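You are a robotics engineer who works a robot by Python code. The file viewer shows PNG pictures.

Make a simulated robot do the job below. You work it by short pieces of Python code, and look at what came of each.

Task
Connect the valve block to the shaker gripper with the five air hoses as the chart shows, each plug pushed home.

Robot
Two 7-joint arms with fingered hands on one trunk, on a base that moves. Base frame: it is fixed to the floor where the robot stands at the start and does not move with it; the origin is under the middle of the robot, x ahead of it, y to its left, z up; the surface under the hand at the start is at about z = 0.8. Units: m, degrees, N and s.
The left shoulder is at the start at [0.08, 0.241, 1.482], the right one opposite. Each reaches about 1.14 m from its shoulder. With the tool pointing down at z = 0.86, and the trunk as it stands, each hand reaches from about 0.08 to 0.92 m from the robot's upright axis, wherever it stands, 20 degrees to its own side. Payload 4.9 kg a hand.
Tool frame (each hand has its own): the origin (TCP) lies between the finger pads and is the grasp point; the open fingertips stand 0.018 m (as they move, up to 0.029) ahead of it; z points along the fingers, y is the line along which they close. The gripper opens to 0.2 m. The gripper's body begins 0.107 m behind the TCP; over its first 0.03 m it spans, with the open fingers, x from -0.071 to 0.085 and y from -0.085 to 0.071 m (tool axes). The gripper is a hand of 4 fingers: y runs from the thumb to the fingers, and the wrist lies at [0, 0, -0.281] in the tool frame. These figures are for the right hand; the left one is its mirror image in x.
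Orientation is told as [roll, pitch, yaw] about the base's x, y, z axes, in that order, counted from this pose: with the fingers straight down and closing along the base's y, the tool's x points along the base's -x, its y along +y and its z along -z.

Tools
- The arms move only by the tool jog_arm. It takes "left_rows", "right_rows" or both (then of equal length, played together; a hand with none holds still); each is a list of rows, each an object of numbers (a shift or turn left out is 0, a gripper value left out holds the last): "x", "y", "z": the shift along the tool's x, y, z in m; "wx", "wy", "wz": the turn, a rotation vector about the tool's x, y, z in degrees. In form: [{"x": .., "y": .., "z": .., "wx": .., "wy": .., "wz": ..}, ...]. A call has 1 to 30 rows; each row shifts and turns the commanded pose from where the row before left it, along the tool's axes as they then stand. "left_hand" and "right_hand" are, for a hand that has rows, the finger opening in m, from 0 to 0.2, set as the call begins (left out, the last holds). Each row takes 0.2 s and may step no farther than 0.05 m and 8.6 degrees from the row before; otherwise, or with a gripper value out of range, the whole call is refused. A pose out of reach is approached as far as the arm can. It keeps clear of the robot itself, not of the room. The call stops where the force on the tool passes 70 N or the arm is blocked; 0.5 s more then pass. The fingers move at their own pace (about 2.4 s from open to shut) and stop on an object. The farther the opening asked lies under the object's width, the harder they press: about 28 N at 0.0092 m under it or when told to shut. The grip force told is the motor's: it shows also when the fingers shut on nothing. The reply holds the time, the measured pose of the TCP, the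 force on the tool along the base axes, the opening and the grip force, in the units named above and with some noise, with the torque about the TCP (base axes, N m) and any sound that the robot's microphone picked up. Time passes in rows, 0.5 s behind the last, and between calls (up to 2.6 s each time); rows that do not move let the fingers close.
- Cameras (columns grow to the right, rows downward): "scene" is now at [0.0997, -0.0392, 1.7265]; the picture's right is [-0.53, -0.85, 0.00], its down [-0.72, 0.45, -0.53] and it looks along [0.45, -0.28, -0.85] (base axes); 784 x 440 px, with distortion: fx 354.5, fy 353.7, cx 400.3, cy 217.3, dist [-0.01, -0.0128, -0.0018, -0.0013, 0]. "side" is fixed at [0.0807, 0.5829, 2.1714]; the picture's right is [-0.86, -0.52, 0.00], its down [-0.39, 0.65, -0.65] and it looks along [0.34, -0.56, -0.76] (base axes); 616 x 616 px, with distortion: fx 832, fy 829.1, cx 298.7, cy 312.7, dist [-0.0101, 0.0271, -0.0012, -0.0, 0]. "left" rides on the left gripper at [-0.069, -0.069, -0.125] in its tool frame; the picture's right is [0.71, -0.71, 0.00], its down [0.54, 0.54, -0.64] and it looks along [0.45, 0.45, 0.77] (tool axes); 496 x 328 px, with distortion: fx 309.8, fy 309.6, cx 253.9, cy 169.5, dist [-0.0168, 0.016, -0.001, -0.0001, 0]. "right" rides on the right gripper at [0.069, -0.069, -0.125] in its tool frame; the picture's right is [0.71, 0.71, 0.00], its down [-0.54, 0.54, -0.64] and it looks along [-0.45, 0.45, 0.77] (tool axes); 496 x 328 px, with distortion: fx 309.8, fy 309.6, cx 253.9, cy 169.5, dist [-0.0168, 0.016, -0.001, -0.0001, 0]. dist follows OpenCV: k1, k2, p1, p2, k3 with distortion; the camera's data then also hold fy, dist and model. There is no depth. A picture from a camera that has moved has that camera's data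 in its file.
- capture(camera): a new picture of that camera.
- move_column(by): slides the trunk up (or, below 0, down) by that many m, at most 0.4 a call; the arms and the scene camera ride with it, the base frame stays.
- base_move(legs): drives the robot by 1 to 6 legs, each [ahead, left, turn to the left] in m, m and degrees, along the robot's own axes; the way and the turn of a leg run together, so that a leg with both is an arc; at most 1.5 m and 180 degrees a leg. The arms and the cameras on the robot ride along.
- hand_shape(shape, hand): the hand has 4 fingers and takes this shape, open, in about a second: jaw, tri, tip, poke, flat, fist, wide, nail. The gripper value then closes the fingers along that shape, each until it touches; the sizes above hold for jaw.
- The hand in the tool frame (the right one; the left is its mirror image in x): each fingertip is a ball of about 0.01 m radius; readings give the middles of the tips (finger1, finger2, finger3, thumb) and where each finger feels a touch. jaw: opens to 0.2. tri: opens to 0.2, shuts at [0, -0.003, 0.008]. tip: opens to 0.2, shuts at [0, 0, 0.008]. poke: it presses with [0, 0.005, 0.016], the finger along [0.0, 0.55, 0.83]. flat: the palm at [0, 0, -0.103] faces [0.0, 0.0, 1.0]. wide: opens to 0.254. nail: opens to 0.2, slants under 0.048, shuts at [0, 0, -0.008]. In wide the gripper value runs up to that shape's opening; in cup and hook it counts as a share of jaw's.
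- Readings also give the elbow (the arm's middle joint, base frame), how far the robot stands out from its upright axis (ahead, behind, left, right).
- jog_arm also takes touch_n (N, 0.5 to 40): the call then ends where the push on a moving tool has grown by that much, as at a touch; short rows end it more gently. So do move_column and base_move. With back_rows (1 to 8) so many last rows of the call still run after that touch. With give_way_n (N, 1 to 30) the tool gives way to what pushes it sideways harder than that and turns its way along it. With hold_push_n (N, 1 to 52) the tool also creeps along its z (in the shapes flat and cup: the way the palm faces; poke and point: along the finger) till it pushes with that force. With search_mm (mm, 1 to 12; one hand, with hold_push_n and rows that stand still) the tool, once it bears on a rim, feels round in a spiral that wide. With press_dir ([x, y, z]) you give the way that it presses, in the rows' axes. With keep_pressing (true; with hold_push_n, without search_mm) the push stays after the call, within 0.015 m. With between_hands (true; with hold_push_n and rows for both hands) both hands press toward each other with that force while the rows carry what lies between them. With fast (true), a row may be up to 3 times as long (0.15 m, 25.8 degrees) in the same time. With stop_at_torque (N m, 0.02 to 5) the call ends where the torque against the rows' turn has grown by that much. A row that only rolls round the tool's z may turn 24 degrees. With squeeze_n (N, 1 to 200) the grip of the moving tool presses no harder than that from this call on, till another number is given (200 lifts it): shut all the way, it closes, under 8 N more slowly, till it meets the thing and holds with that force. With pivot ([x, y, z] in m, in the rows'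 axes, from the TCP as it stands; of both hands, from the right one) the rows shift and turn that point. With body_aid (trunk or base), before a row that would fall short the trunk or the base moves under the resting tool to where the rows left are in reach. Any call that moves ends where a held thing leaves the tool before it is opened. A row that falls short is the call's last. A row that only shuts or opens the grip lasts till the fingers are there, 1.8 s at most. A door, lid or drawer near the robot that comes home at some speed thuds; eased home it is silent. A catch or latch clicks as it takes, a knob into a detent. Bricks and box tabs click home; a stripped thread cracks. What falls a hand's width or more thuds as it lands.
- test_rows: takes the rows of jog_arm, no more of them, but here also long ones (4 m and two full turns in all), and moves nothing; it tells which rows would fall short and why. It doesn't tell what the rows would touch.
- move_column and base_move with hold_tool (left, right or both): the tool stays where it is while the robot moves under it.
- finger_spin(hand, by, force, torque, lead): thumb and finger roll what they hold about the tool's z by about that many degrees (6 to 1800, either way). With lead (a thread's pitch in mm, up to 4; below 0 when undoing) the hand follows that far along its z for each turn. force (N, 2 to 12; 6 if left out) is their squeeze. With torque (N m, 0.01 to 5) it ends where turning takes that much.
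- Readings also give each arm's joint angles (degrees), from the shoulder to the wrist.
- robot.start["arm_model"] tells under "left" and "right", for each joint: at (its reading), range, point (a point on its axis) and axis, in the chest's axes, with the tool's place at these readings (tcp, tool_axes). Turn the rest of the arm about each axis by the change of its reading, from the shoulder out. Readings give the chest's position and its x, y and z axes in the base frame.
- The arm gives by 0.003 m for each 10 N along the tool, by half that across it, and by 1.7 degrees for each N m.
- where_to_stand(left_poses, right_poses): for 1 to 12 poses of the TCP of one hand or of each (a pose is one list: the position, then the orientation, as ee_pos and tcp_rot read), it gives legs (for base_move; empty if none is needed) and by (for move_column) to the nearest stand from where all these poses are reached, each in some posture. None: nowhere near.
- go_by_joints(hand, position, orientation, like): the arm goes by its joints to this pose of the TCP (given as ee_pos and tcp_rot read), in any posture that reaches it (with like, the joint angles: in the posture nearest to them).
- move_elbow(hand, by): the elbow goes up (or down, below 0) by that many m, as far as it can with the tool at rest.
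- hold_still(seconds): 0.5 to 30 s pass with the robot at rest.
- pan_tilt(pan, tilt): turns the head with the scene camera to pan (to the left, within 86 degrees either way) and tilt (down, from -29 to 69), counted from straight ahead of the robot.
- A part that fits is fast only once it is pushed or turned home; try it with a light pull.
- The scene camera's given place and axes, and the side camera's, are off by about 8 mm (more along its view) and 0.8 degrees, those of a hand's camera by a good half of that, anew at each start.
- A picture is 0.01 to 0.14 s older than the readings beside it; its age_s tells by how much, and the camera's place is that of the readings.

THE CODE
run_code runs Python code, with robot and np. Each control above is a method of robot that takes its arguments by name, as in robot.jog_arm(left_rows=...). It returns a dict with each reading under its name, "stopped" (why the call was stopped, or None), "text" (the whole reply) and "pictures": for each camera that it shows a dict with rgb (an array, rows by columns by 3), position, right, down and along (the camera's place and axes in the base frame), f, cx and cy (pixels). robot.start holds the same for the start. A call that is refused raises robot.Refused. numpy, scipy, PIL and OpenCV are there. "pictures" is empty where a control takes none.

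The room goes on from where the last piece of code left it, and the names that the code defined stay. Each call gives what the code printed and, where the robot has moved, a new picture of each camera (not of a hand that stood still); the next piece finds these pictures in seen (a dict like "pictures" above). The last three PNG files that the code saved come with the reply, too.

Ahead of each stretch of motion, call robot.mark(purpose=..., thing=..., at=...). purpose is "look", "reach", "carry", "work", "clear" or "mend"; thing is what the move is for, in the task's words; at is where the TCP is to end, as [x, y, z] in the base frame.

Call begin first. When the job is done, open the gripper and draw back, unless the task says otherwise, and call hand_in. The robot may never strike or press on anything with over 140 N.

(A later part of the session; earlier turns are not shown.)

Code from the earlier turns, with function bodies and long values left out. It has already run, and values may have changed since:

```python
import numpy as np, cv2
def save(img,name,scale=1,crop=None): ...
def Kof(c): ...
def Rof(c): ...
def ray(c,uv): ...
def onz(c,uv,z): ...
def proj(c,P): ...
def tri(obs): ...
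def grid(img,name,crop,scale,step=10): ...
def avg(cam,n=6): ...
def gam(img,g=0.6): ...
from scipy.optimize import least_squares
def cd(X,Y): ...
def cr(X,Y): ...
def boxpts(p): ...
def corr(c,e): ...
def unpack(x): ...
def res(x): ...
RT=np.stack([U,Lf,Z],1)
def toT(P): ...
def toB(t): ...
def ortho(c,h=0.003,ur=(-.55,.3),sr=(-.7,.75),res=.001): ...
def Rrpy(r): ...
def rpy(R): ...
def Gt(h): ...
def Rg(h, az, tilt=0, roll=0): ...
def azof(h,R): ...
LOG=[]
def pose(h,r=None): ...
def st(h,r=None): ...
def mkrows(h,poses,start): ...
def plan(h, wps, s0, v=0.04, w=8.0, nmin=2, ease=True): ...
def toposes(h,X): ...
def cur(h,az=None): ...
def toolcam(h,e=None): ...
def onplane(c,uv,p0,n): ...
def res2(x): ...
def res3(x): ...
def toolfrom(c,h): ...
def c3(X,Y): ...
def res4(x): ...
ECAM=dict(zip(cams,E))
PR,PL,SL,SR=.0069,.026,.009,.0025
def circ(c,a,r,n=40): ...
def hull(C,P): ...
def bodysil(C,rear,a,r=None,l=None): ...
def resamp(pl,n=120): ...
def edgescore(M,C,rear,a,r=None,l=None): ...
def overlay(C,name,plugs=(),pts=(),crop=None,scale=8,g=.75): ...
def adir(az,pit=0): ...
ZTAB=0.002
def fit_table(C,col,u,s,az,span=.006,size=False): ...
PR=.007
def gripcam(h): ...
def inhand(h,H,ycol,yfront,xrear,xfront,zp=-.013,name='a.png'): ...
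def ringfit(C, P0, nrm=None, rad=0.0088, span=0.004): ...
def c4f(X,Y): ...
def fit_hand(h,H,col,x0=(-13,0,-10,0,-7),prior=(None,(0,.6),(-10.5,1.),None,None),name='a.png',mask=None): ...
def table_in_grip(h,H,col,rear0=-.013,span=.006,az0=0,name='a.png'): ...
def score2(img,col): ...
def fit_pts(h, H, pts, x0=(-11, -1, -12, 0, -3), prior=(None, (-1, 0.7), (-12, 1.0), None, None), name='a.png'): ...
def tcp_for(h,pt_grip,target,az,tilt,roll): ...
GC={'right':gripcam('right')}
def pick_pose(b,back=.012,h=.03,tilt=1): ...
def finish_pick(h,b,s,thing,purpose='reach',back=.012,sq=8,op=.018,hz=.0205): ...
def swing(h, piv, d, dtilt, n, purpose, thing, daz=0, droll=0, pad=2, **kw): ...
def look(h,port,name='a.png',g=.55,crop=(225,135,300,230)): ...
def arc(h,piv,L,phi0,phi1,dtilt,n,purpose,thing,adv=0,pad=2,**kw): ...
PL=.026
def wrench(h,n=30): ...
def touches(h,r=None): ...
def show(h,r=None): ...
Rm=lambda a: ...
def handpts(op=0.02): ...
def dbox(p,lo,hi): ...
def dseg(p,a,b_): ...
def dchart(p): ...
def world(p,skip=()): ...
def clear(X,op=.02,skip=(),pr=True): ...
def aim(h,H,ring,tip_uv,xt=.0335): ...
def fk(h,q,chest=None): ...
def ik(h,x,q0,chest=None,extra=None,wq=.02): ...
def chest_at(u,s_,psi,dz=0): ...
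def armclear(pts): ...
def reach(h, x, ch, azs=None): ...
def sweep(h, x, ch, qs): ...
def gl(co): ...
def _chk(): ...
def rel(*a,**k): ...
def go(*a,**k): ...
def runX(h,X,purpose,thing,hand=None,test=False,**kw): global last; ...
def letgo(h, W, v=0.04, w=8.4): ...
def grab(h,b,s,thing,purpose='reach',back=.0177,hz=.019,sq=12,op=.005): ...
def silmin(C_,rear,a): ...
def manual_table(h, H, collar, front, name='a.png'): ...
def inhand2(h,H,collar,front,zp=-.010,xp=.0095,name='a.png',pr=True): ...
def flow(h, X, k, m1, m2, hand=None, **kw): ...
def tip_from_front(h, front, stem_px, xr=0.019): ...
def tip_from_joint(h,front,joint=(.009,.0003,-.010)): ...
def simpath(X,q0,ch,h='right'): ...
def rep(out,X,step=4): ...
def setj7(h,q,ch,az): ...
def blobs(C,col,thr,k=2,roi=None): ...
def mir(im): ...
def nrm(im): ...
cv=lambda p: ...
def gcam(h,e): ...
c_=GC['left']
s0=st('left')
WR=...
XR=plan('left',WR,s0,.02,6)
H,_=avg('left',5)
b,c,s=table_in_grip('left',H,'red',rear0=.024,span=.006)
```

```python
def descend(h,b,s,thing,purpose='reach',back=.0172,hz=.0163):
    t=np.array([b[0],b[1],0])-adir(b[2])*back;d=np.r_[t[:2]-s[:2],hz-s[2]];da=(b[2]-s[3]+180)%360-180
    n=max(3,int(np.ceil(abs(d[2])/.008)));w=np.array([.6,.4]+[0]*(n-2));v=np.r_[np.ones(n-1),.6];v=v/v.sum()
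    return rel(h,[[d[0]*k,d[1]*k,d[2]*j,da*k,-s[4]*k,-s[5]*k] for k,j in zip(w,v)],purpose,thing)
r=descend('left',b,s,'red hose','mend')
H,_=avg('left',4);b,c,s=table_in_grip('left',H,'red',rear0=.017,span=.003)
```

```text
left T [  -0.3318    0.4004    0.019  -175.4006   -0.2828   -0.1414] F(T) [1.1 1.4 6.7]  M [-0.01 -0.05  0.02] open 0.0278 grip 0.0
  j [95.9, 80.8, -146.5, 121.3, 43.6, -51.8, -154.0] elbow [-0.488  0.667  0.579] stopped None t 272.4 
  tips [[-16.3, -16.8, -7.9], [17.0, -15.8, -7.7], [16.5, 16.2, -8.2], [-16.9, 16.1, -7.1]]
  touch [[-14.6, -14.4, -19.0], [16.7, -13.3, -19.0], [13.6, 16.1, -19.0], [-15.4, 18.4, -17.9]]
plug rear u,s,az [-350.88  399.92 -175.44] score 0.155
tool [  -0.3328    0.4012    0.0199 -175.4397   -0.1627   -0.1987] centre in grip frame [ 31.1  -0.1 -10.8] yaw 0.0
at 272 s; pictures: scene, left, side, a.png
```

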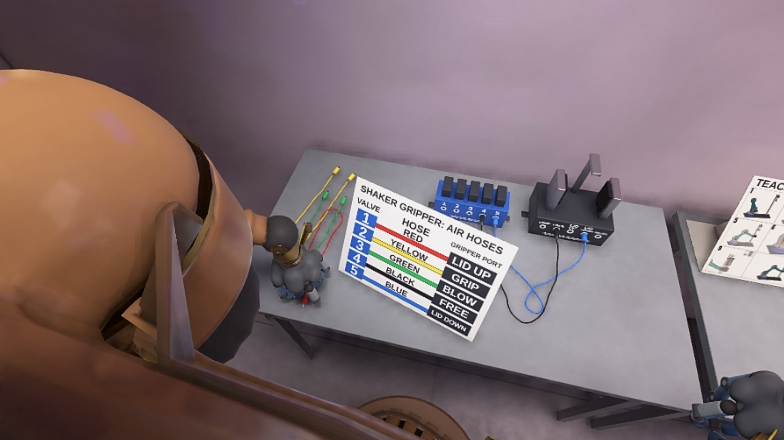

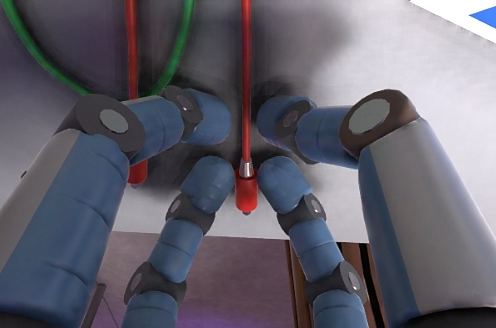

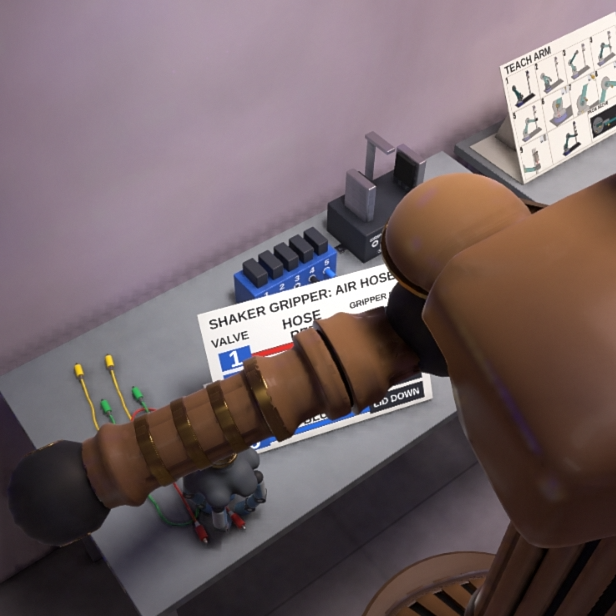

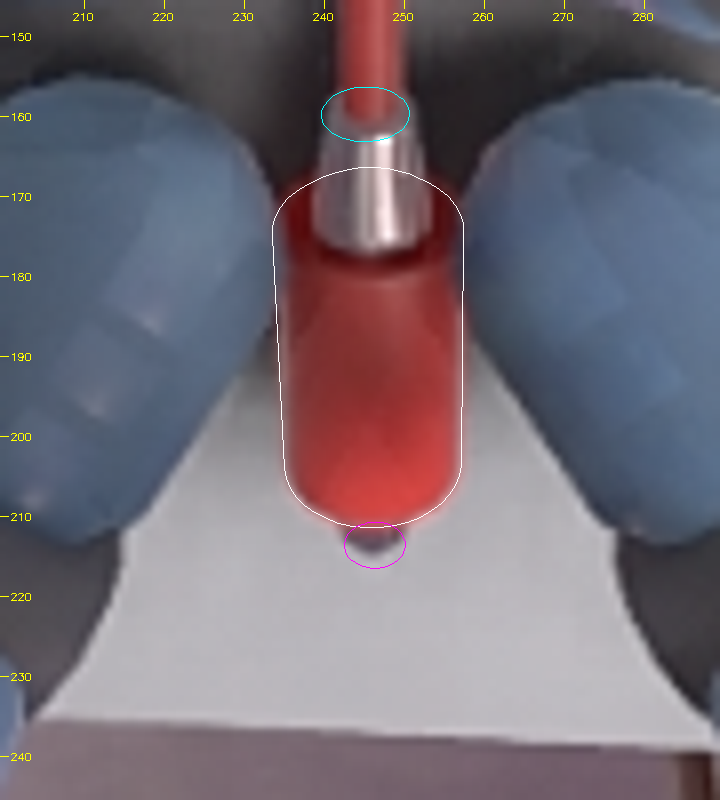

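```python
rel('left',[[0,0,-.001]],'mend','red hose')
r=rel('left',[[0,0,0]]*3,'mend','red hose',hand=.005,squeeze_n=12)
H,_=avg('left',3);grid(gam(H['rgb'],.7),'a.png',(190,90,310,230),7)
```

```text
left T [  -0.3319    0.4001    0.0188 -175.4003   -0.2121   -0.0707] F(T) [-0.2  1.9  9.2]  M [-0.06  0.05 -0.01] open 0.0283 grip 0.1
  j [95.9, 80.8, -146.5, 121.3, 43.8, -51.7, -154.1] elbow [-0.488  0.667  0.579] stopped None t 273.1 
  tips [[-17.3, -16.8, -8.0], [17.0, -15.8, -7.7], [16.5, 16.2, -8.2], [-16.9, 16.1, -7.1]]
  touch [None, [16.7, -14.3, -19.6], [14.5, 15.5, -19.5], [-15.6, 18.5, -19.1]]
left T [  -0.3332    0.3997    0.0163 -175.6001   -0.1414   -0.2828] F(T) [-0.4  0.4  4.6] mean M [-0.03 -0.    0.01] open 0.0156 grip 6.4
  j [95.9, 80.6, -146.6, 121.0, 43.6, -51.6, -154.1] elbow [-0.484  0.668  0.58 ] stopped None t 274.2 
  tips [[-7.3, -6.4, -4.4], [7.0, -8.8, -4.6], [6.9, 10.3, -4.7], [-9.3, 8.8, -4.6]]
  touch [None, [5.1, -4.4, -8.5], [4.4, 4.4, -7.6], None]
at 276 s; pictures: scene, left, side, a.png
```

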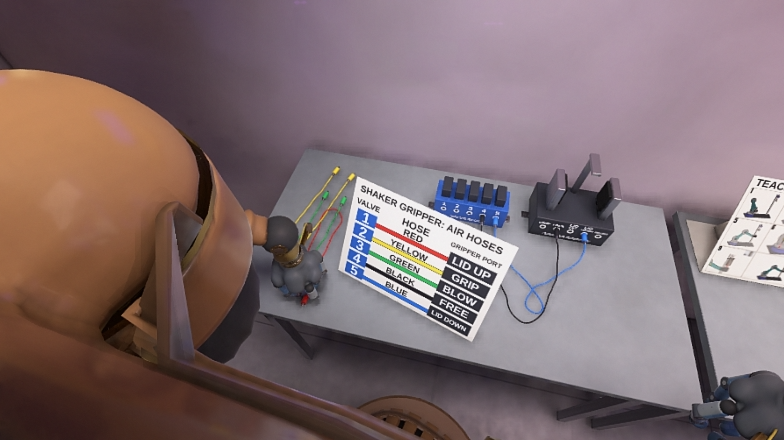

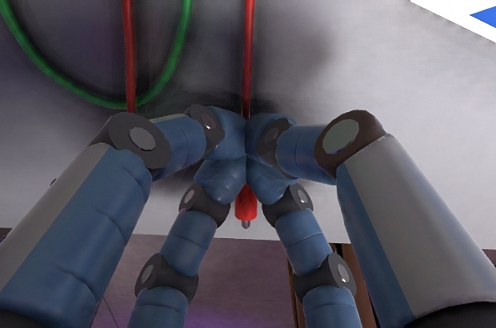

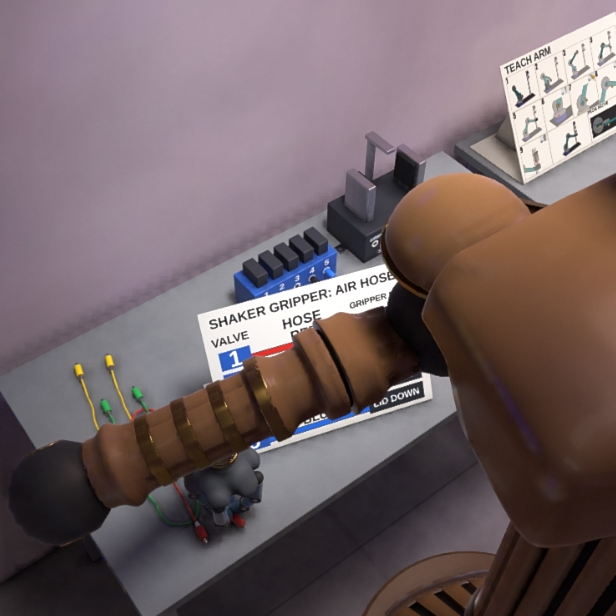

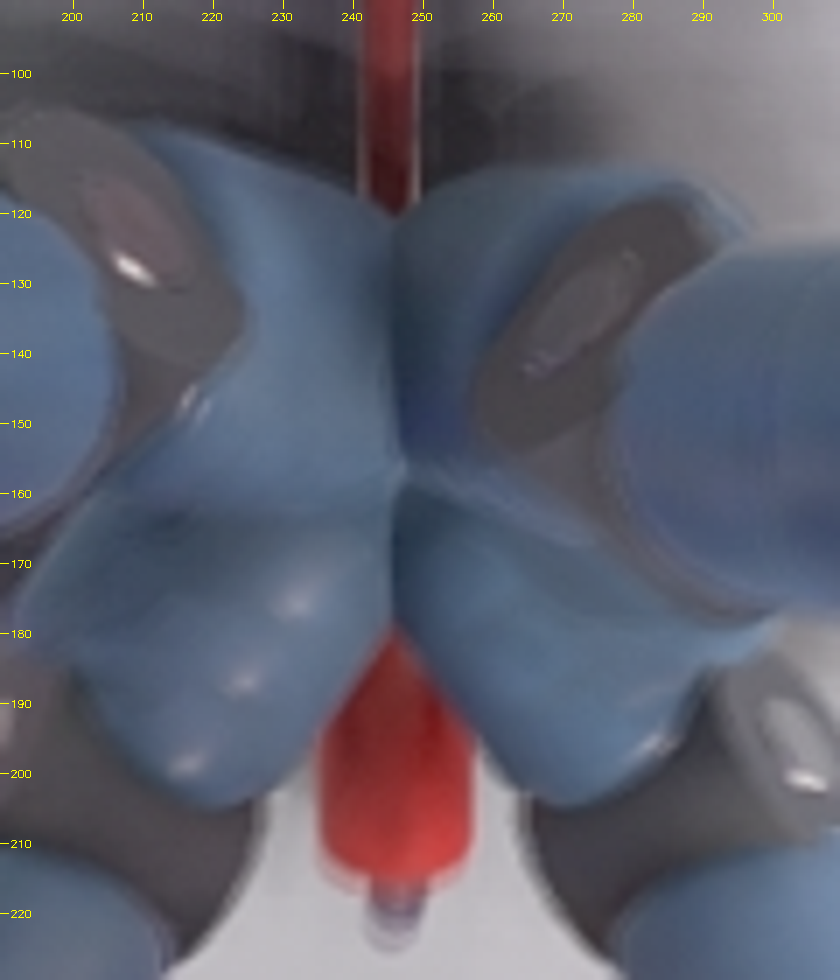

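```python
rel('left',[[0,0,0]]*2,'reach','red hose',hand=0.,squeeze_n=12)
s0=st('left');s0[3]=s0[3]-360 if s0[3]>90 else s0[3]
WR=[[-.330,.402,.04,-172],[-.28,.43,.06,-150],[-.20,.452,.065,-125],[-.10,.448,.07,-103],[-.03,.37,.07,-93],[-.03,.22,.072,-90]]
XR=plan('left',WR,s0,.02,6);print(len(XR));clear(XR,.006)
r=runX('left',XR[:5],'carry','red hose')
H=robot.capture(camera='left')['pictures']['left'];grid(gam(H['rgb'],.7),'a.png',(190,90,310,230),7)
```

```text
left T [  -0.3324    0.398     0.0239 -175.5007   -0.2828   -0.2828] F(T) [ 0.8  0.3 12.9] mean M [0.02 0.02 0.04] open 0.0001 grip 12.2
  j [95.9, 81.1, -146.3, 121.8, 43.8, -51.9, -153.9] elbow [-0.484  0.666  0.584] stopped None t 277.5 
  tips [[-7.6, -7.0, -13.2], [7.6, -5.5, -13.2], [7.1, 5.1, -13.2], [-7.1, 7.1, -11.9]]
  touch [None, None, None, None]
29
{'chart': (np.float64(33.5), 'palm', 23), 'table': (np.float64(14.7), 'FLdistal', 0)}
left T [  -0.285     0.432     0.0499 -151.9006    0.2828    0.1414] F(T) [-0.  -1.  -0.1]  M [-0.02 -0.01  0.04] open 0.0001 grip 12.2
  j [96.6, 83.8, -140.1, 118.6, 54.5, -51.5, -140.5] elbow [-0.487  0.674  0.608] stopped None t 279.3 
  tips [[-7.4, -8.1, -11.4], [8.1, -7.1, -9.4], [8.6, 7.2, -10.3], [-6.6, 7.6, -10.0]]
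  touch [None, None, None, None]
at 280 s; pictures: scene, left, side, a.png
```

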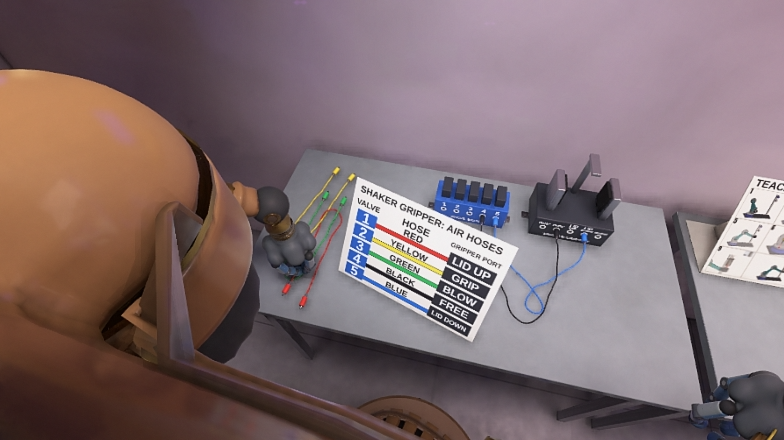

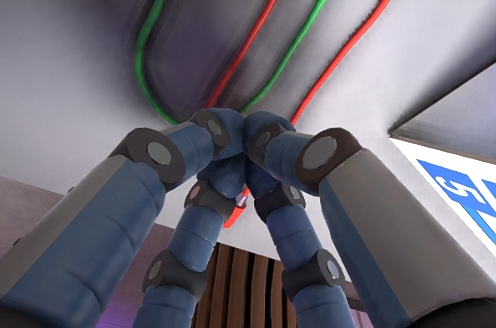

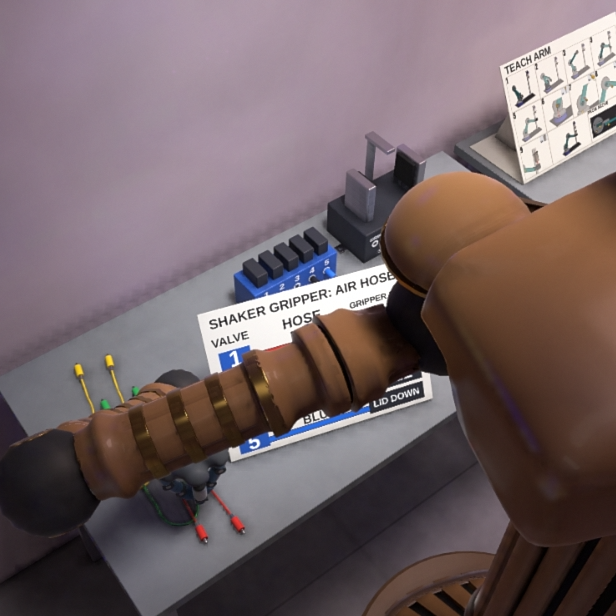

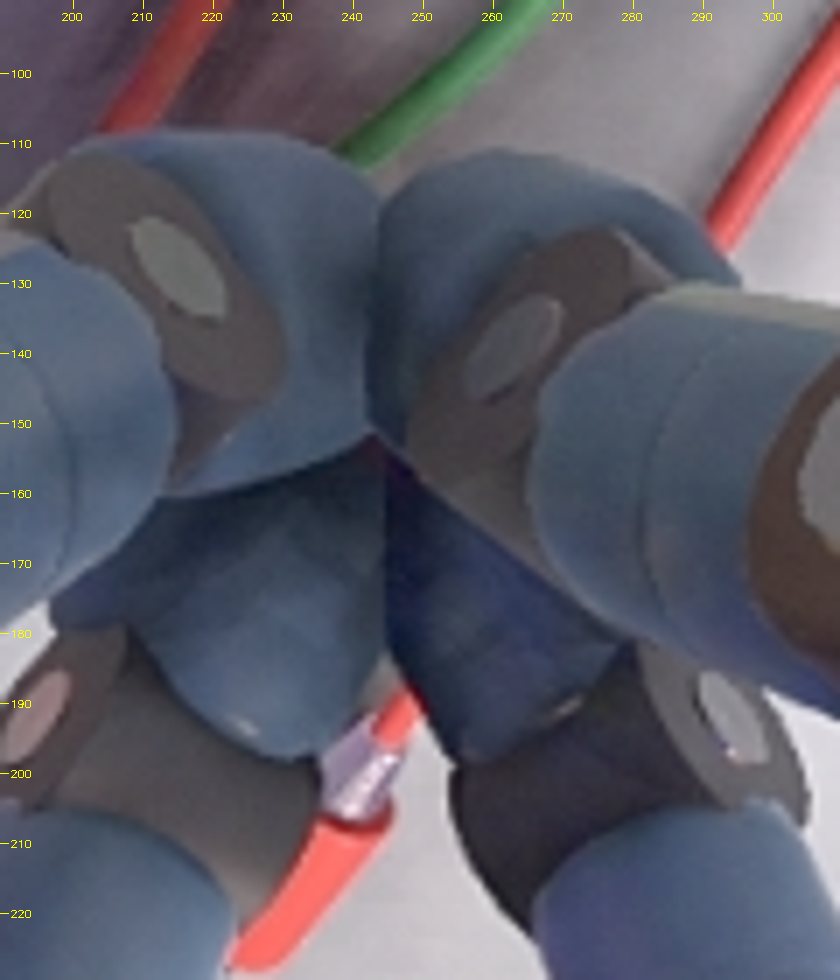

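```python
for i,l in enumerate(LOG[:122]):
    if 'right_opening' in l:
        x=st('right',l);F=np.array(l.get('right_mean force',l['right_force']))@RT
        print(i,l['time_s'],l['right_shape'],np.round(x[:3]*1e3).astype(int).tolist(),np.round(x[3:]).astype(int).tolist(),'F',F.round(0).astype(int).tolist(),'op',l['right_opening'],l['right_gripper_force'],l.get('heard',''),(l['stopped'] or '')[24:50])
```

```text
w [-69, -347, 59] [0, 18, 0] F [0, -1, -1] op 0.0228 5.4  
9 21.1 jaw [-51, -343, 53] [0, 18, 0] F [0, 0, 0] op 0.0228 5.3  
10 23.0 jaw [-38, -344, 51] [0, 18, 0] F [-1, 0, 0] op 0.0228 4.7  
11 26.1 jaw [-326, -320, 22] [0, 1, 0] F [0, 0, 0] op 0.0228 5.0  
12 27.6 jaw [-326, -320, 22] [0, 1, 0] F [0, 0, 0] op 0.042 0.0  
13 29.5 jaw [-264, -296, 110] [45, 0, 0] F [-1, 0, -1] op 0.0416 0.0  
14 33.3 tip [-243, -284, 48] [45, 6, -6] F [1, 1, 0] op 0.0465 0.7  
15 35.9 tip [-244, -285, 25] [45, 7, -8] F [1, -1, 6] op 0.0299 0.0  hand): the force on the to
16 37.1 tip [-243, -284, 21] [45, 6, -6] F [0, 0, 2] op 0.0299 0.0  
17 38.2 tip [-249, -285, 20] [45, 5, -5] F [0, 0, 2] op 0.0299 0.0  
18 40.1 tip [-249, -284, 20] [45, 5, -5] F [0, 0, 3] op 0.0071 17.3  
19 42.8 tip [-195, -240, 22] [45, 5, -5] F [-2, -1, 6] op 0.004 5.2  
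20 46.0 tip [-203, -239, 21] [45, 5, -5] F [1, -1, 1] op 0.0224 0.0  
21 48.4 tip [-206, -241, 21] [45, 5, -4] F [0, 0, 3] op 0.0056 5.1  
22 50.4 tip [-171, -224, 70] [46, 8, -8] F [0, 0, 0] op 0.0002 10.5  hand): the held thing left
23 52.3 tip [-164, -226, 24] [54, 4, -4] F [0, 1, 0] op 0.027 0.0  
24 53.8 tip [-166, -225, 20] [54, 4, -4] F [0, 0, 4] op 0.0274 0.1  
25 55.6 tip [-166, -225, 20] [54, 4, -4] F [0, 0, 3] op 0.0087 5.4  
26 56.9 tip [-166, -226, 41] [54, 4, -4] F [1, 0, 0] op 0.0085 6.5  
27 58.1 tip [-166, -226, 40] [54, 4, -4] F [0, 0, 0] op 0.0085 6.2  
28 60.6 tip [-74, -149, 65] [45, 10, 4] F [0, 0, 0] op 0.0082 3.1  
29 62.3 tip [-30, -127, 60] [43, 19, 15] F [0, 0, -1] op 0.0082 2.9  
30 64.4 tip [-29, -88, 63] [44, 19, 16] F [0, 0, -1] op 0.0078 3.6  
31 65.7 tip [-26, -88, 64] [44, 19, 16] F [0, 0, -1] op 0.0058 0.0  hand): the held thing left
32 67.7 tip [-74, -141, 170] [25, 0, 0] F [0, -1, 1] op 0.0059 0.0  
33 72.2 jaw [-92, -127, 29] [-31, 1, 0] F [0, 0, 0] op 0.0414 0.1  
34 73.1 jaw [-93, -124, 20] [-31, 1, 0] F [0, -1, 1] op 0.0393 0.1  
35 74.3 jaw [-93, -124, 20] [-31, 1, 0] F [0, 0, 1] op 0.0248 4.6  hand): the held thing left
36 80.5 jaw [-59, -345, 56] [0, 12, 0] F [1, 1, -1] op 0.0226 8.0  
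37 81.3 jaw [-46, -344, 54] [2, 12, 0] F [0, 0, 0] op 0.0226 8.5  
38 82.6 jaw [-43, -344, 54] [2, 12, 0] F [-2, 0, -1] op 0.0225 7.8  
39 84.1 jaw [-41, -345, 59] [3, 22, 0] F [-2, -1, 0] op 0.0226 7.6  
40 85.6 jaw [-39, -345, 62] [3, 26, 0] F [0, 0, 0] op 0.0184 0.0  
41 87.3 jaw [-41, -340, 35] [-2, 30, 0] F [0, 0, 1] op 0.0347 0.0  
42 89.0 jaw [-41, -340, 36] [-2, 30, 0] F [-1, 0, -1] op 0.023 5.9  
43 89.9 jaw [-40, -344, 39] [0, 30, 0] F [0, 0, 0] op 0.0205 6.0  
44 90.8 jaw [-36, -344, 39] [0, 30, 0] F [-2, 0, 0] op 0.0203 6.1  
45 92.9 jaw [-39, -345, 50] [0, 35, 0] F [0, 0, 0] op 0.0189 4.3  
46 94.6 jaw [-36, -344, 40] [0, 35, 0] F [-2, 0, -1] op 0.0178 1.2  
47 96.3 jaw [-36, -346, 51] [0, 36, 0] F [-3, 0, -1] op 0.0158 5.4  
48 97.3 jaw [-34, -345, 51] [1, 36, 0] F [-6, 0, -1] op 0.0156 8.7  
49 98.4 jaw [-31, -345, 51] [0, 36, 0] F [-10, 0, -2] op 0.0157 8.9  
50 99.7 jaw [-28, -345, 50] [0, 39, 0] F [-10, 1, -2] op 0.015 11.6 snap 
51 101.1 jaw [-28, -345, 50] [0, 39, 0] F [1, 0, -3] op 0.0147 11.6  
52 102.1 jaw [-31, -345, 50] [0, 39, 0] F [4, 0, -2] op 0.0147 11.7  
53 104.5 jaw [-92, -211, 136] [5, 4, 0] F [1, 0, 0] op 0.0413 0.1  
54 106.6 jaw [-88, -107, 46] [40, 1, 0] F [0, -1, -1] op 0.0302 0.2  
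55 107.7 jaw [-84, -105, 20] [41, 1, 0] F [0, 1, 0] op 0.0302 0.0  
56 110.1 jaw [-84, -104, 22] [41, 1, 0] F [-1, 1, 13] op 0.0 3.8  
57 111.5 jaw [-109, -111, 23] [31, 1, 0] F [2, 1, 5] op 0.0 3.8  
58 113.2 jaw [-83, -95, 26] [31, 1, 0] F [1, 0, 0] op 0.0306 0.1  
59 114.0 jaw [-81, -95, 20] [36, 1, 0] F [0, 0, 0] op 0.0306 0.2  
60 115.6 jaw [-81, -95, 20] [36, 1, 0] F [0, 0, 0] op 0.0202 3.7  
61 116.7 jaw [-82, -93, 19] [36, 1, 0] F [0, 1, 5] op 0.02 3.7  
62 119.0 jaw [-48, -86, 40] [0, 22, 0] F [-1, -1, 0] op 0.0203 3.9  
63 120.4 jaw [-37, -87, 46] [0, 22, 0] F [-2, 0, 0] op 0.02 4.1  hand): the held thing left
64 121.5 jaw [-37, -87, 51] [0, 25, 0] F [-1, 0, 0] op 0.02 3.7  
65 123.6 jaw [-55, -85, 34] [0, 24, 8] F [0, 0, 1] op 0.03 0.1  
66 125.9 jaw [-79, -106, 21] [40, 1, 0] F [0, 0, 0] op 0.0232 0.0  
67 127.5 jaw [-79, -106, 25] [40, 1, 0] F [0, 0, 2] op 0.0002 6.1  
68 132.8 jaw [-98, -110, 25] [30, 2, 0] F [4, 1, 10] op 0.0002 6.1  
69 134.3 jaw [-81, -99, 23] [36, 0, 0] F [-1, 0, 0] op 0.0222 0.1  
70 135.1 jaw [-78, -97, 19] [36, 0, 0] F [0, -1, 0] op 0.0222 0.0  
71 137.1 jaw [-78, -98, 22] [36, 0, 0] F [-1, 0, 4] op 0.0 7.7  
72 138.2 jaw [-78, -97, 34] [33, 0, 0] F [0, 0, -1] op 0.0 8.2  
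73 140.4 jaw [-65, -86, 62] [-2, -4, 0] F [1, -1, 0] op 0.0 7.6  
74 141.6 jaw [-54, -87, 62] [-2, -4, 0] F [-2, 0, 0] op 0.0 7.8  
75 142.6 jaw [-51, -85, 67] [-2, -4, 0] F [-4, 0, 0] op 0.0 8.1  
76 143.7 jaw [-48, -84, 64] [-2, -4, 0] F [-10, 1, 0] op 0.0 12.0  
77 144.6 jaw [-46, -84, 66] [-2, -4, 0] F [-14, 1, 1] op 0.0 15.4  
78 145.9 jaw [-45, -84, 64] [0, 4, 0] F [-12, 1, 0] op 0.0 14.5 snap 
79 147.0 jaw [-47, -84, 64] [0, 5, 0] F [0, 0, 1] op 0.0 15.0  
80 147.8 jaw [-47, -87, 64] [0, 5, 0] F [0, 2, 0] op 0.0 14.8  
81 148.5 jaw [-47, -87, 64] [0, 5, 0] F [3, 2, 0] op 0.0 15.0  
82 154.7 jaw [-240, -211, 97] [163, 0, 0] F [1, 0, -1] op 0.024 0.0  
83 157.0 jaw [-174, -414, 98] [162, 0, 0] F [1, -1, 0] op 0.024 0.1  
84 158.4 jaw [-163, -406, 28] [169, 0, 0] F [-1, 0, 0] op 0.024 0.1  
85 159.1 jaw [-167, -406, 19] [169, 0, 0] F [1, 1, 1] op 0.0241 0.0  
86 160.6 jaw [-165, -407, 24] [169, 0, 0] F [0, 0, 4] op 0.0001 7.9  
87 162.0 jaw [-167, -405, 35] [166, 0, 0] F [-1, 1, 1] op 0.0001 8.0  
88 166.0 jaw [-191, -294, 59] [55, 0, 0] F [0, -1, 0] op 0.0001 8.2  
89 169.2 jaw [-194, -377, 44] [151, 0, 0] F [0, 0, 0] op 0.0244 0.0  
90 170.5 jaw [-201, -370, 19] [152, 0, 0] F [0, -1, 6] op 0.0249 0.1  
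91 171.8 jaw [-201, -370, 17] [152, 0, 0] F [1, 0, 5] op 0.0125 6.9  
92 174.6 jaw [-235, -311, 36] [92, 0, 0] F [0, 0, 0] op 0.0071 4.6  
93 179.0 jaw [-121, -261, 64] [0, 8, 0] F [-1, 0, 1] op 0.005 0.1   hand): the held thing lef
94 180.9 jaw [-127, -250, 38] [42, 0, 0] F [0, 0, -1] op 0.0218 0.1  
95 181.8 jaw [-130, -248, 21] [41, 0, 0] F [0, 0, 0] op 0.0219 0.1  
96 183.7 jaw [-130, -248, 21] [41, 0, 0] F [0, 0, 0] op 0.0077 3.4  
97 184.5 jaw [-130, -248, 21] [41, 0, 0] F [0, 0, 0] op 0.0065 5.8  
98 186.5 jaw [-116, -256, 41] [20, 7, 0] F [0, 0, 0] op 0.007 4.9  
99 188.4 jaw [-73, -269, 58] [6, 13, 0] F [0, 0, -1] op 0.007 5.0  
100 189.4 jaw [-60, -268, 59] [6, 13, 0] F [-2, 0, 0] op 0.007 6.6  
101 190.8 jaw [-55, -266, 58] [6, 13, 0] F [-6, 0, 0] op 0.0055 11.8  
102 191.9 jaw [-52, -266, 59] [6, 13, 0] F [-12, 0, 0] op 0.0056 15.3  
103 193.2 jaw [-47, -267, 59] [6, 13, 0] F [-14, 0, 0] op 0.0055 18.3 snap 
104 194.4 jaw [-52, -268, 59] [6, 14, 0] F [6, 1, -1] op 0.0055 18.1  
105 201.7 jaw [-201, -491, 51] [139, 0, 0] F [0, 0, 0] op 0.0266 0.0  
106 203.0 jaw [-201, -486, 19] [140, 0, 0] F [1, 1, 2] op 0.0269 0.0  
107 204.5 jaw [-203, -486, 20] [140, 0, 0] F [0, 0, 1] op 0.0076 0.1  
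108 206.2 jaw [-201, -486, 24] [139, 0, 0] F [1, -1, 8] op 0.0001 12.3  
109 211.9 jaw [-201, -487, 24] [140, 0, 0] F [1, -1, 10] op 0.0001 11.7  
110 218.0 jaw [-202, -486, 21] [140, 0, 0] F [0, 0, 0] op 0.0243 0.1  
111 219.1 jaw [-216, -482, 21] [147, 0, 0] F [0, 0, 1] op 0.0243 0.1  
112 219.9 jaw [-218, -481, 19] [146, 0, 0] F [2, 0, 9] op 0.0247 0.1  
113 221.2 jaw [-217, -482, 18] [147, 0, 0] F [1, 0, 8] op 0.0096 7.6  
114 221.9 jaw [-217, -482, 18] [147, 0, 0] F [2, -1, 7] op 0.0084 11.7  
115 224.9 jaw [-266, -390, 38] [95, 6, 0] F [0, 0, 0] op 0.0056 11.5  
116 230.1 jaw [-70, -45, 57] [2, 8, 0] F [1, 0, 0] op 0.0056 11.5  
117 231.3 jaw [-58, -45, 65] [2, 8, 0] F [-6, 1, 0] op 0.0057 12.0  
118 233.5 jaw [-61, -46, 68] [2, 8, 0] F [0, -1, 0] op 0.0057 11.4  
119 234.9 jaw [-59, -45, 62] [2, 8, 0] F [-5, 0, 0] op 0.0057 14.8  
120 236.1 jaw [-53, -44, 62] [2, 7, 0] F [-12, 0, 0] op 0.0054 18.3  
121 237.3 jaw [-47, -46, 63] [2, 7, 0] F [-16, -1, 1] op 0.0054 18.1 snap
at 280 s; pictures: none, as the robot has not moved
```

```python
cs,_=avg('side',6);Cs=corr(cs,ECAM['side']);bs=fit_table(Cs,'red',-.351,.399,184,span=.006)
t=np.array([bs[0]-.0025,bs[1]-.0005,0])-adir(bs[2])*.020
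s0=st('left');X=plan('left',[[t[0],t[1],.04,bs[2]-360]],s0,.03,8)
r=runX('left',X,'mend','red hose',hand=.026)
H,_=avg('left',5);b,c,s=table_in_grip('left',H,'red',rear0=.020,span=.006)
```

```text
plug rear u,s,az [-354.01  401.47  177.86] score 0.219
left T [ -0.3372   0.3986   0.0418 177.5999  -0.1414  -0.    ] F(T) [-0.8  0.4  0.2]  M [-0.02 -0.01  0.03] open 0.0251 grip 0.0
  j [94.9, 83.9, -146.9, 124.2, 44.1, -50.9, -158.6] elbow [-0.476  0.669  0.606] stopped None t 287.5 
  tips [[-16.1, -15.6, -7.9], [16.3, -16.8, -7.7], [15.8, 16.5, -9.3], [-16.1, 15.9, -8.8]]
  touch [None, None, None, None]
plug rear u,s,az [-354.27  400.66  179.36] score 0.19
tool [ -0.3362   0.3982   0.0411 177.7021  -0.115    0.0285] centre in grip frame [ 31.2  -1.4 -32. ] yaw 1.7
at 287 s; pictures: scene, left, side, a.png
```

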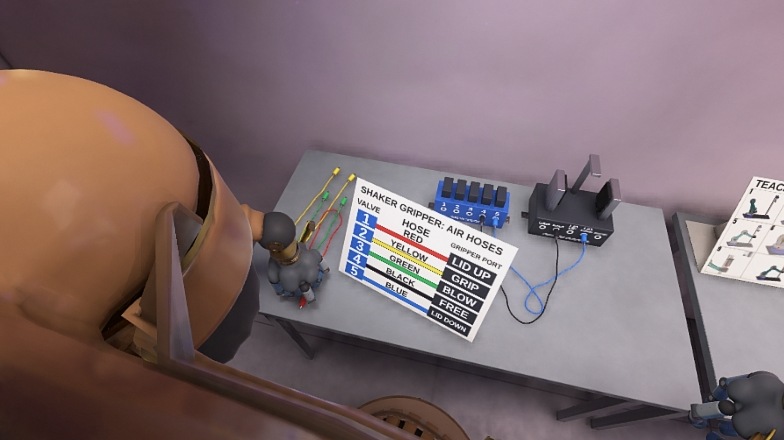

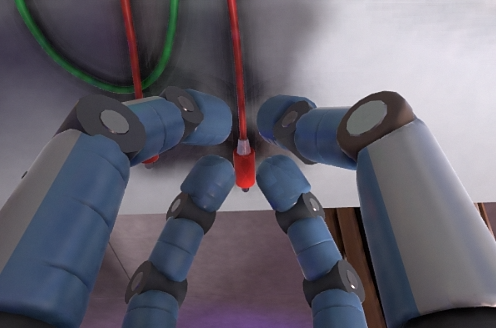

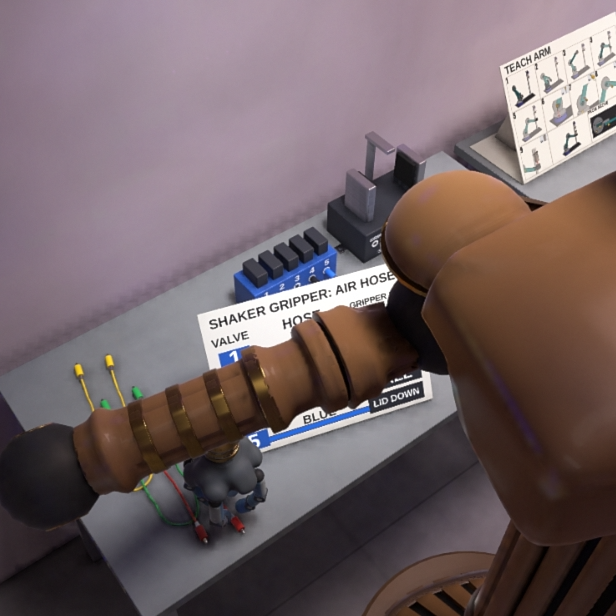

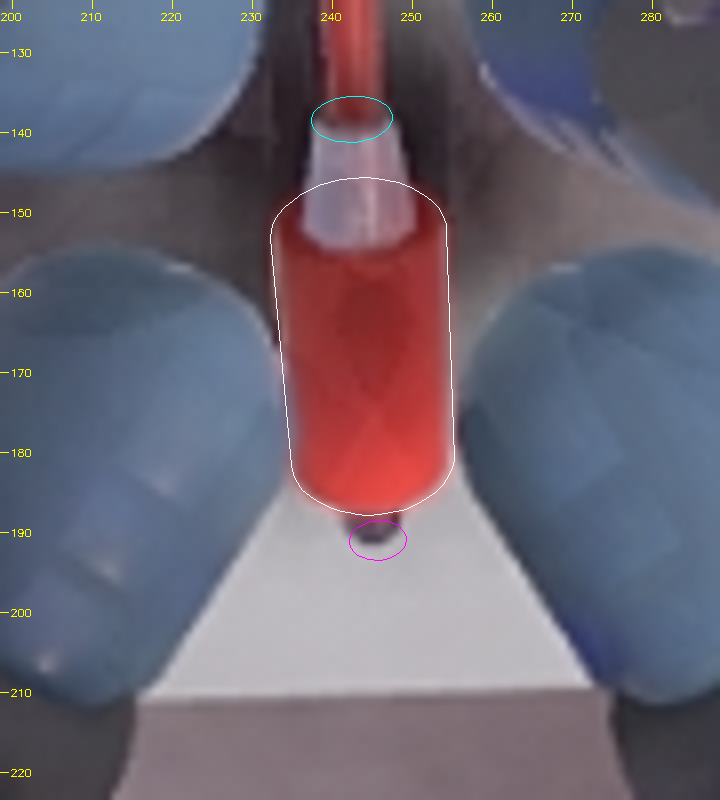

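```python
def pick(h,b,s,thing,purpose='reach',back=.019,hz=.016,sq=12):
    descend(h,b,s,thing,purpose,back,hz)
    r=rel(h,[[0,0,0]]*3,purpose,thing,hand=.005,squeeze_n=sq)
    T=np.array(r[h+'_fingertips'])@Gt(h)*1e3
    if r[h+'_gripper_force']<3 or abs(T[1,2]-T[2,2])>3: print('NOT GOOD');return False
    r=rel(h,[[0,0,0],[0,0,.002],[0,0,.005],[0,0,.007],[0,0,.006]],'carry',thing,hand=0.,squeeze_n=sq)
    return r['stopped'] is None
print(pick('left',b,s,'red hose','mend'))
H=robot.capture(camera='left')['pictures']['left'];grid(gam(H['rgb'],.7),'a.png',(190,90,310,230),7)
```

```text
left T [ -0.3355   0.3999   0.0195 179.6      0.0707   0.0707] F(T) [-1.6  0.8  9.8]  M [-0.05  0.01  0.  ] open 0.0257 grip 0.0
  j [96.3, 80.7, -146.6, 121.2, 43.9, -51.5, -159.6] elbow [-0.489  0.67   0.579] stopped None t 288.8 
  tips [[-16.1, -15.6, -7.9], [15.9, -15.6, -7.6], [16.9, 14.1, -8.0], [-15.9, 15.5, -8.5]]
  touch [[-16.3, -14.0, -19.1], [13.7, -14.4, -19.0], [12.8, 15.8, -19.2], [-17.0, 16.1, -18.6]]
left T [ -0.335    0.4005   0.0173 179.5999   0.1414   0.    ] F(T) [-0.4  0.1  7. ] mean M [-0.    0.03  0.  ] open 0.015 grip 11.9
  j [96.2, 80.5, -146.7, 121.0, 43.8, -51.6, -159.6] elbow [-0.486  0.667  0.58 ] stopped stopped in row 3 (left hand): the held thing left the tool; the commanded pose is now the measured one t 290.0 
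  tips [[-8.2, -8.1, -3.9], [7.2, -6.1, -3.6], [7.0, 6.7, -3.8], [-8.6, 8.8, -4.4]]
  touch [None, None, None, None]
   stopped in row 3 (left hand) the held thing left the tool; the commanded pose is now the measured one
left T [ -0.3341   0.3988   0.0199 179.5999   0.1414   0.    ] F(T) [-0.5 -0.6  1.8]  M [ 0.   -0.01 -0.01] open 0.0064 grip 12.7
  j [96.1, 80.7, -146.6, 121.2, 43.9, -51.6, -159.5] elbow [-0.484  0.669  0.579] stopped stopped in row 3 (left hand): the held thing left the tool; the commanded pose is now the measured one t 291.3 
  tips [[-7.5, -7.2, -6.6], [7.2, -6.2, -6.8], [7.2, 7.1, -6.2], [-7.9, 6.6, -7.0]]
  touch [None, None, None, None]
   stopped in row 3 (left hand) the held thing left the tool; the commanded pose is now the measured one
False
at 291 s; pictures: scene, left, side, a.png
```

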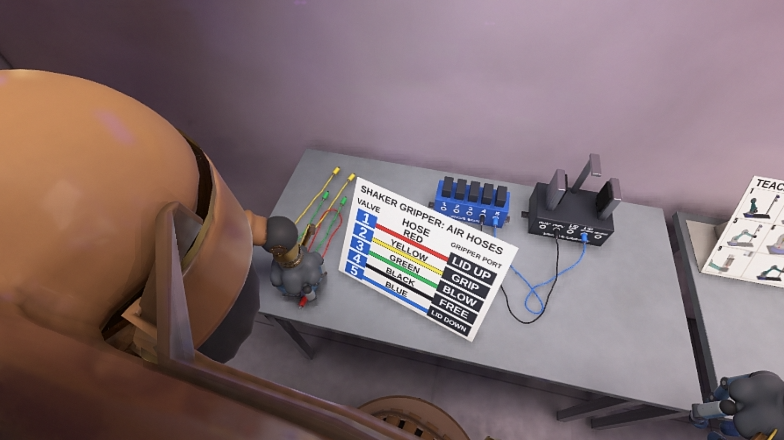

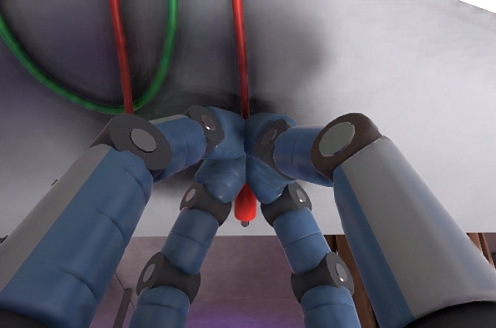

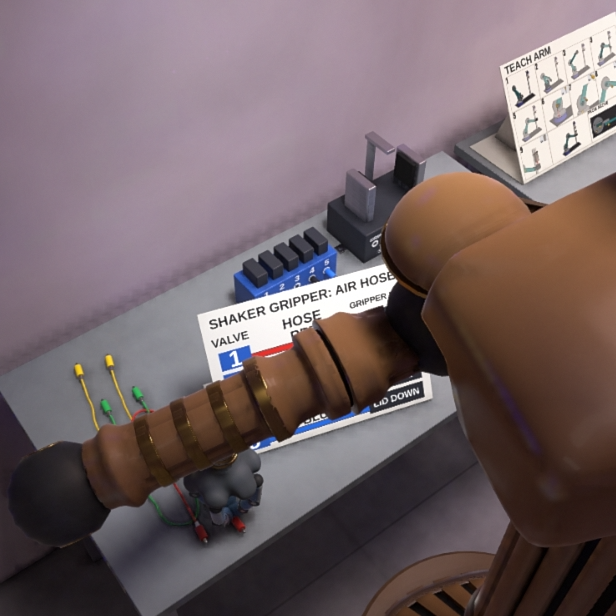

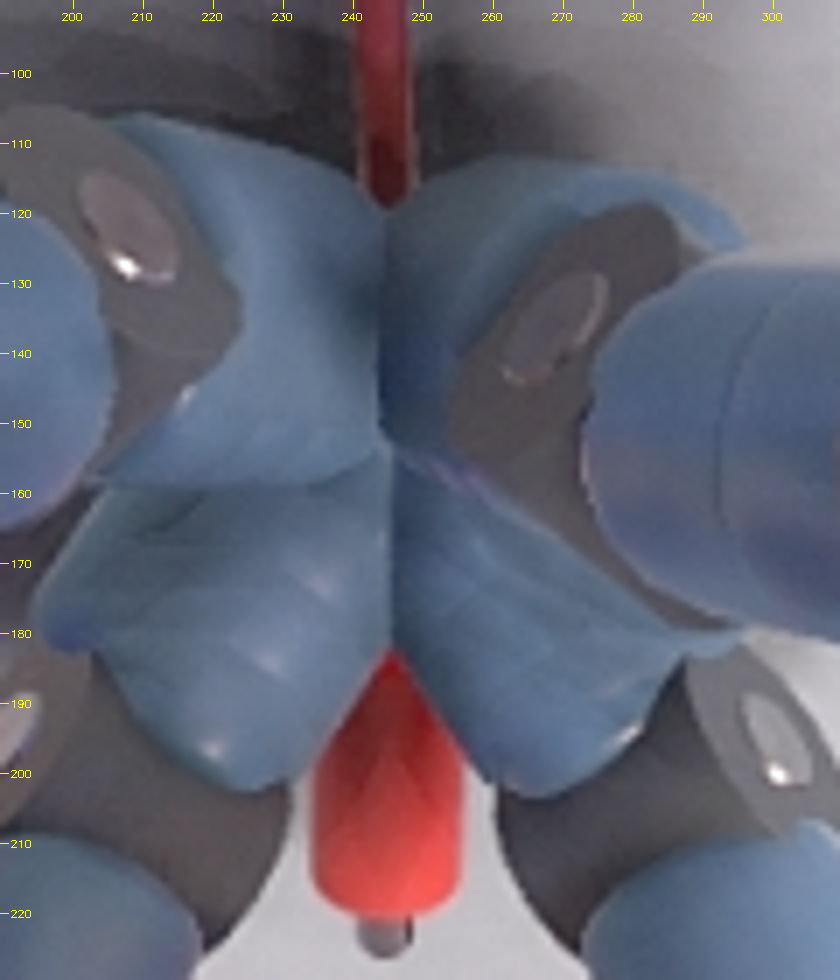

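```python
rel('left',[[0,0,.001],[0,0,.001]],'mend','red hose',hand=.018,squeeze_n=4)
H,_=avg('left',4);b,c,s=table_in_grip('left',H,'red',rear0=.021,span=.005)
```

```text
left T [ -0.3343   0.3978   0.0206 179.4      0.0707  -0.0707] F(T) [-0.2  0.   0.5]  M [-0.03 -0.    0.  ] open 0.0181 grip 0.1
  j [96.1, 80.7, -146.6, 121.4, 43.9, -51.7, -159.3] elbow [-0.484  0.669  0.579] stopped None t 292.3 
  tips [[-13.4, -13.0, -8.5], [13.6, -12.7, -7.4], [13.6, 13.4, -8.5], [-13.4, 13.5, -8.1]]
  touch [None, None, None, None]
plug rear u,s,az [-356.59  402.64  180.91] score 0.156
tool [ -0.3337   0.4004   0.0198 179.4853   0.1848   0.0806] centre in grip frame [ 35.8  -1.7 -10.9] yaw 1.4
at 292 s; pictures: scene, left, side, a.png
```

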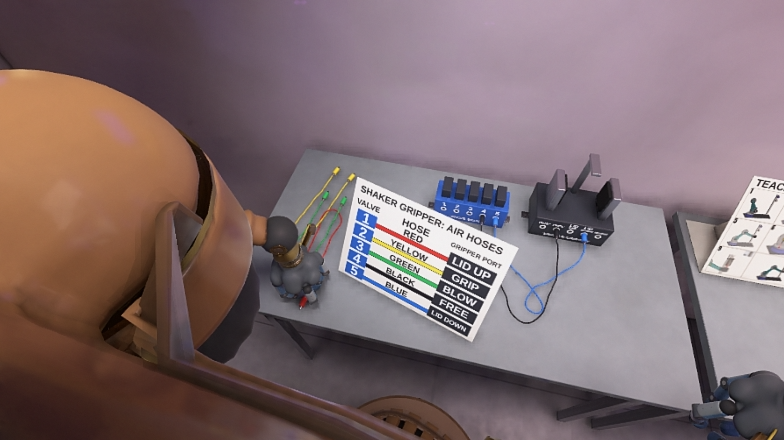

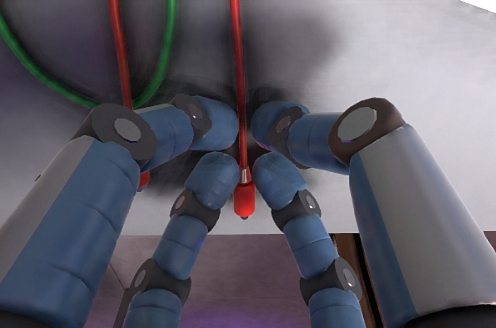

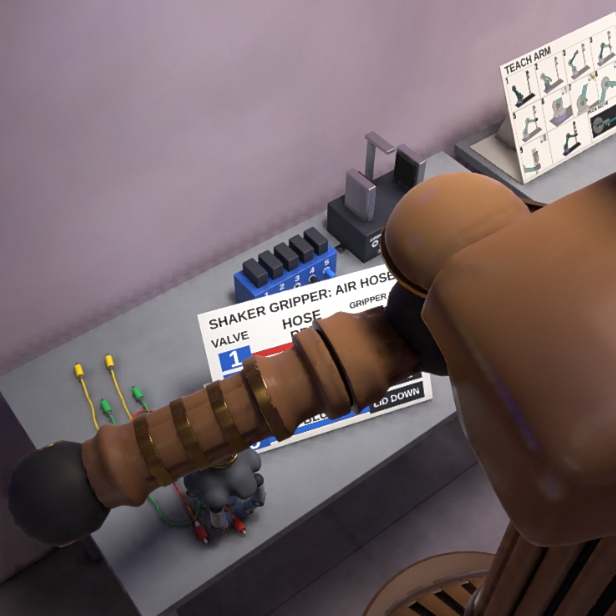

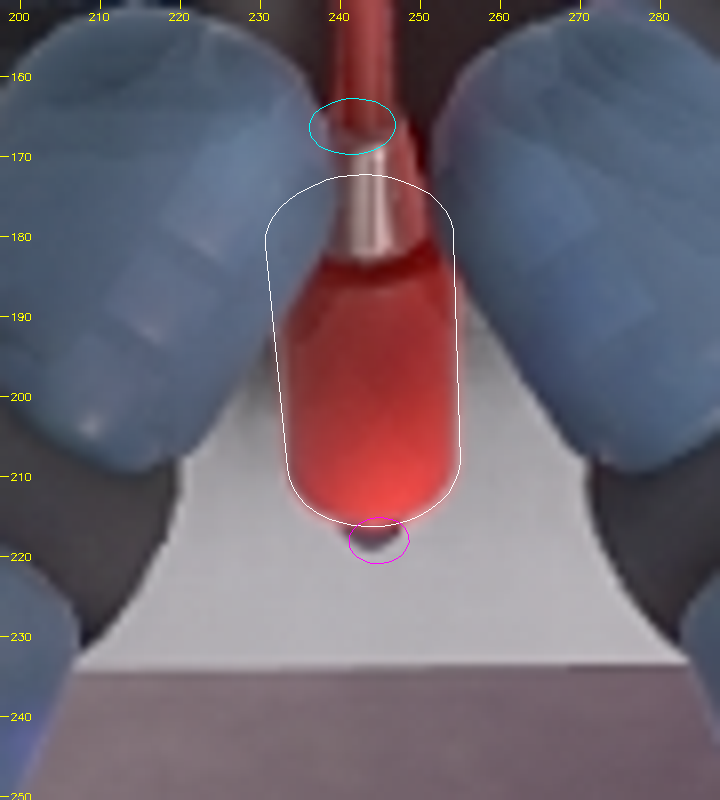

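```python
s=st('left');d=Rm(s[3:])@np.array([.0052,-.0013,0])
rel('left',[[d[0],d[1],0],[0,0,-.002]],'mend','red hose')
r=rel('left',[[0,0,0]]*3,'mend','red hose',hand=.005,squeeze_n=4)
H=robot.capture(camera='left')['pictures']['left'];grid(gam(H['rgb'],.7),'a.png',(190,90,310,230),7)
```

```text
left T [ -0.3393   0.3998   0.0196 179.4     -0.       0.    ] F(T) [1.3 0.3 3. ]  M [ 0.02 -0.01 -0.01] open 0.0181 grip 0.0
  j [97.2, 80.3, -146.7, 121.5, 43.2, -52.1, -160.0] elbow [-0.494  0.668  0.58 ] stopped None t 293.0 
  tips [[-13.4, -13.0, -8.5], [13.6, -12.7, -7.4], [13.6, 13.4, -8.5], [-13.4, 13.5, -8.1]]
  touch [[-11.9, -11.7, -18.8], [11.0, -12.2, -18.6], [18.7, 7.9, -11.4], [-15.0, 13.4, -19.0]]
left T [ -0.3403   0.3993   0.0197 179.4      0.0707  -0.0707] F(T) [-0.2  0.   2.4] mean M [-0.01 -0.    0.  ] open 0.0092 grip 4.1
  j [97.2, 80.2, -146.8, 121.5, 43.3, -52.1, -160.0] elbow [-0.494  0.668  0.58 ] stopped None t 294.1 
  tips [[-8.2, -7.9, -7.1], [8.7, -10.1, -6.8], [8.1, 9.8, -6.6], [-7.6, 8.2, -6.7]]
  touch [None, [6.2, -5.9, -9.4], [5.9, 5.8, -10.1], None]
at 294 s; pictures: scene, left, side, a.png
```

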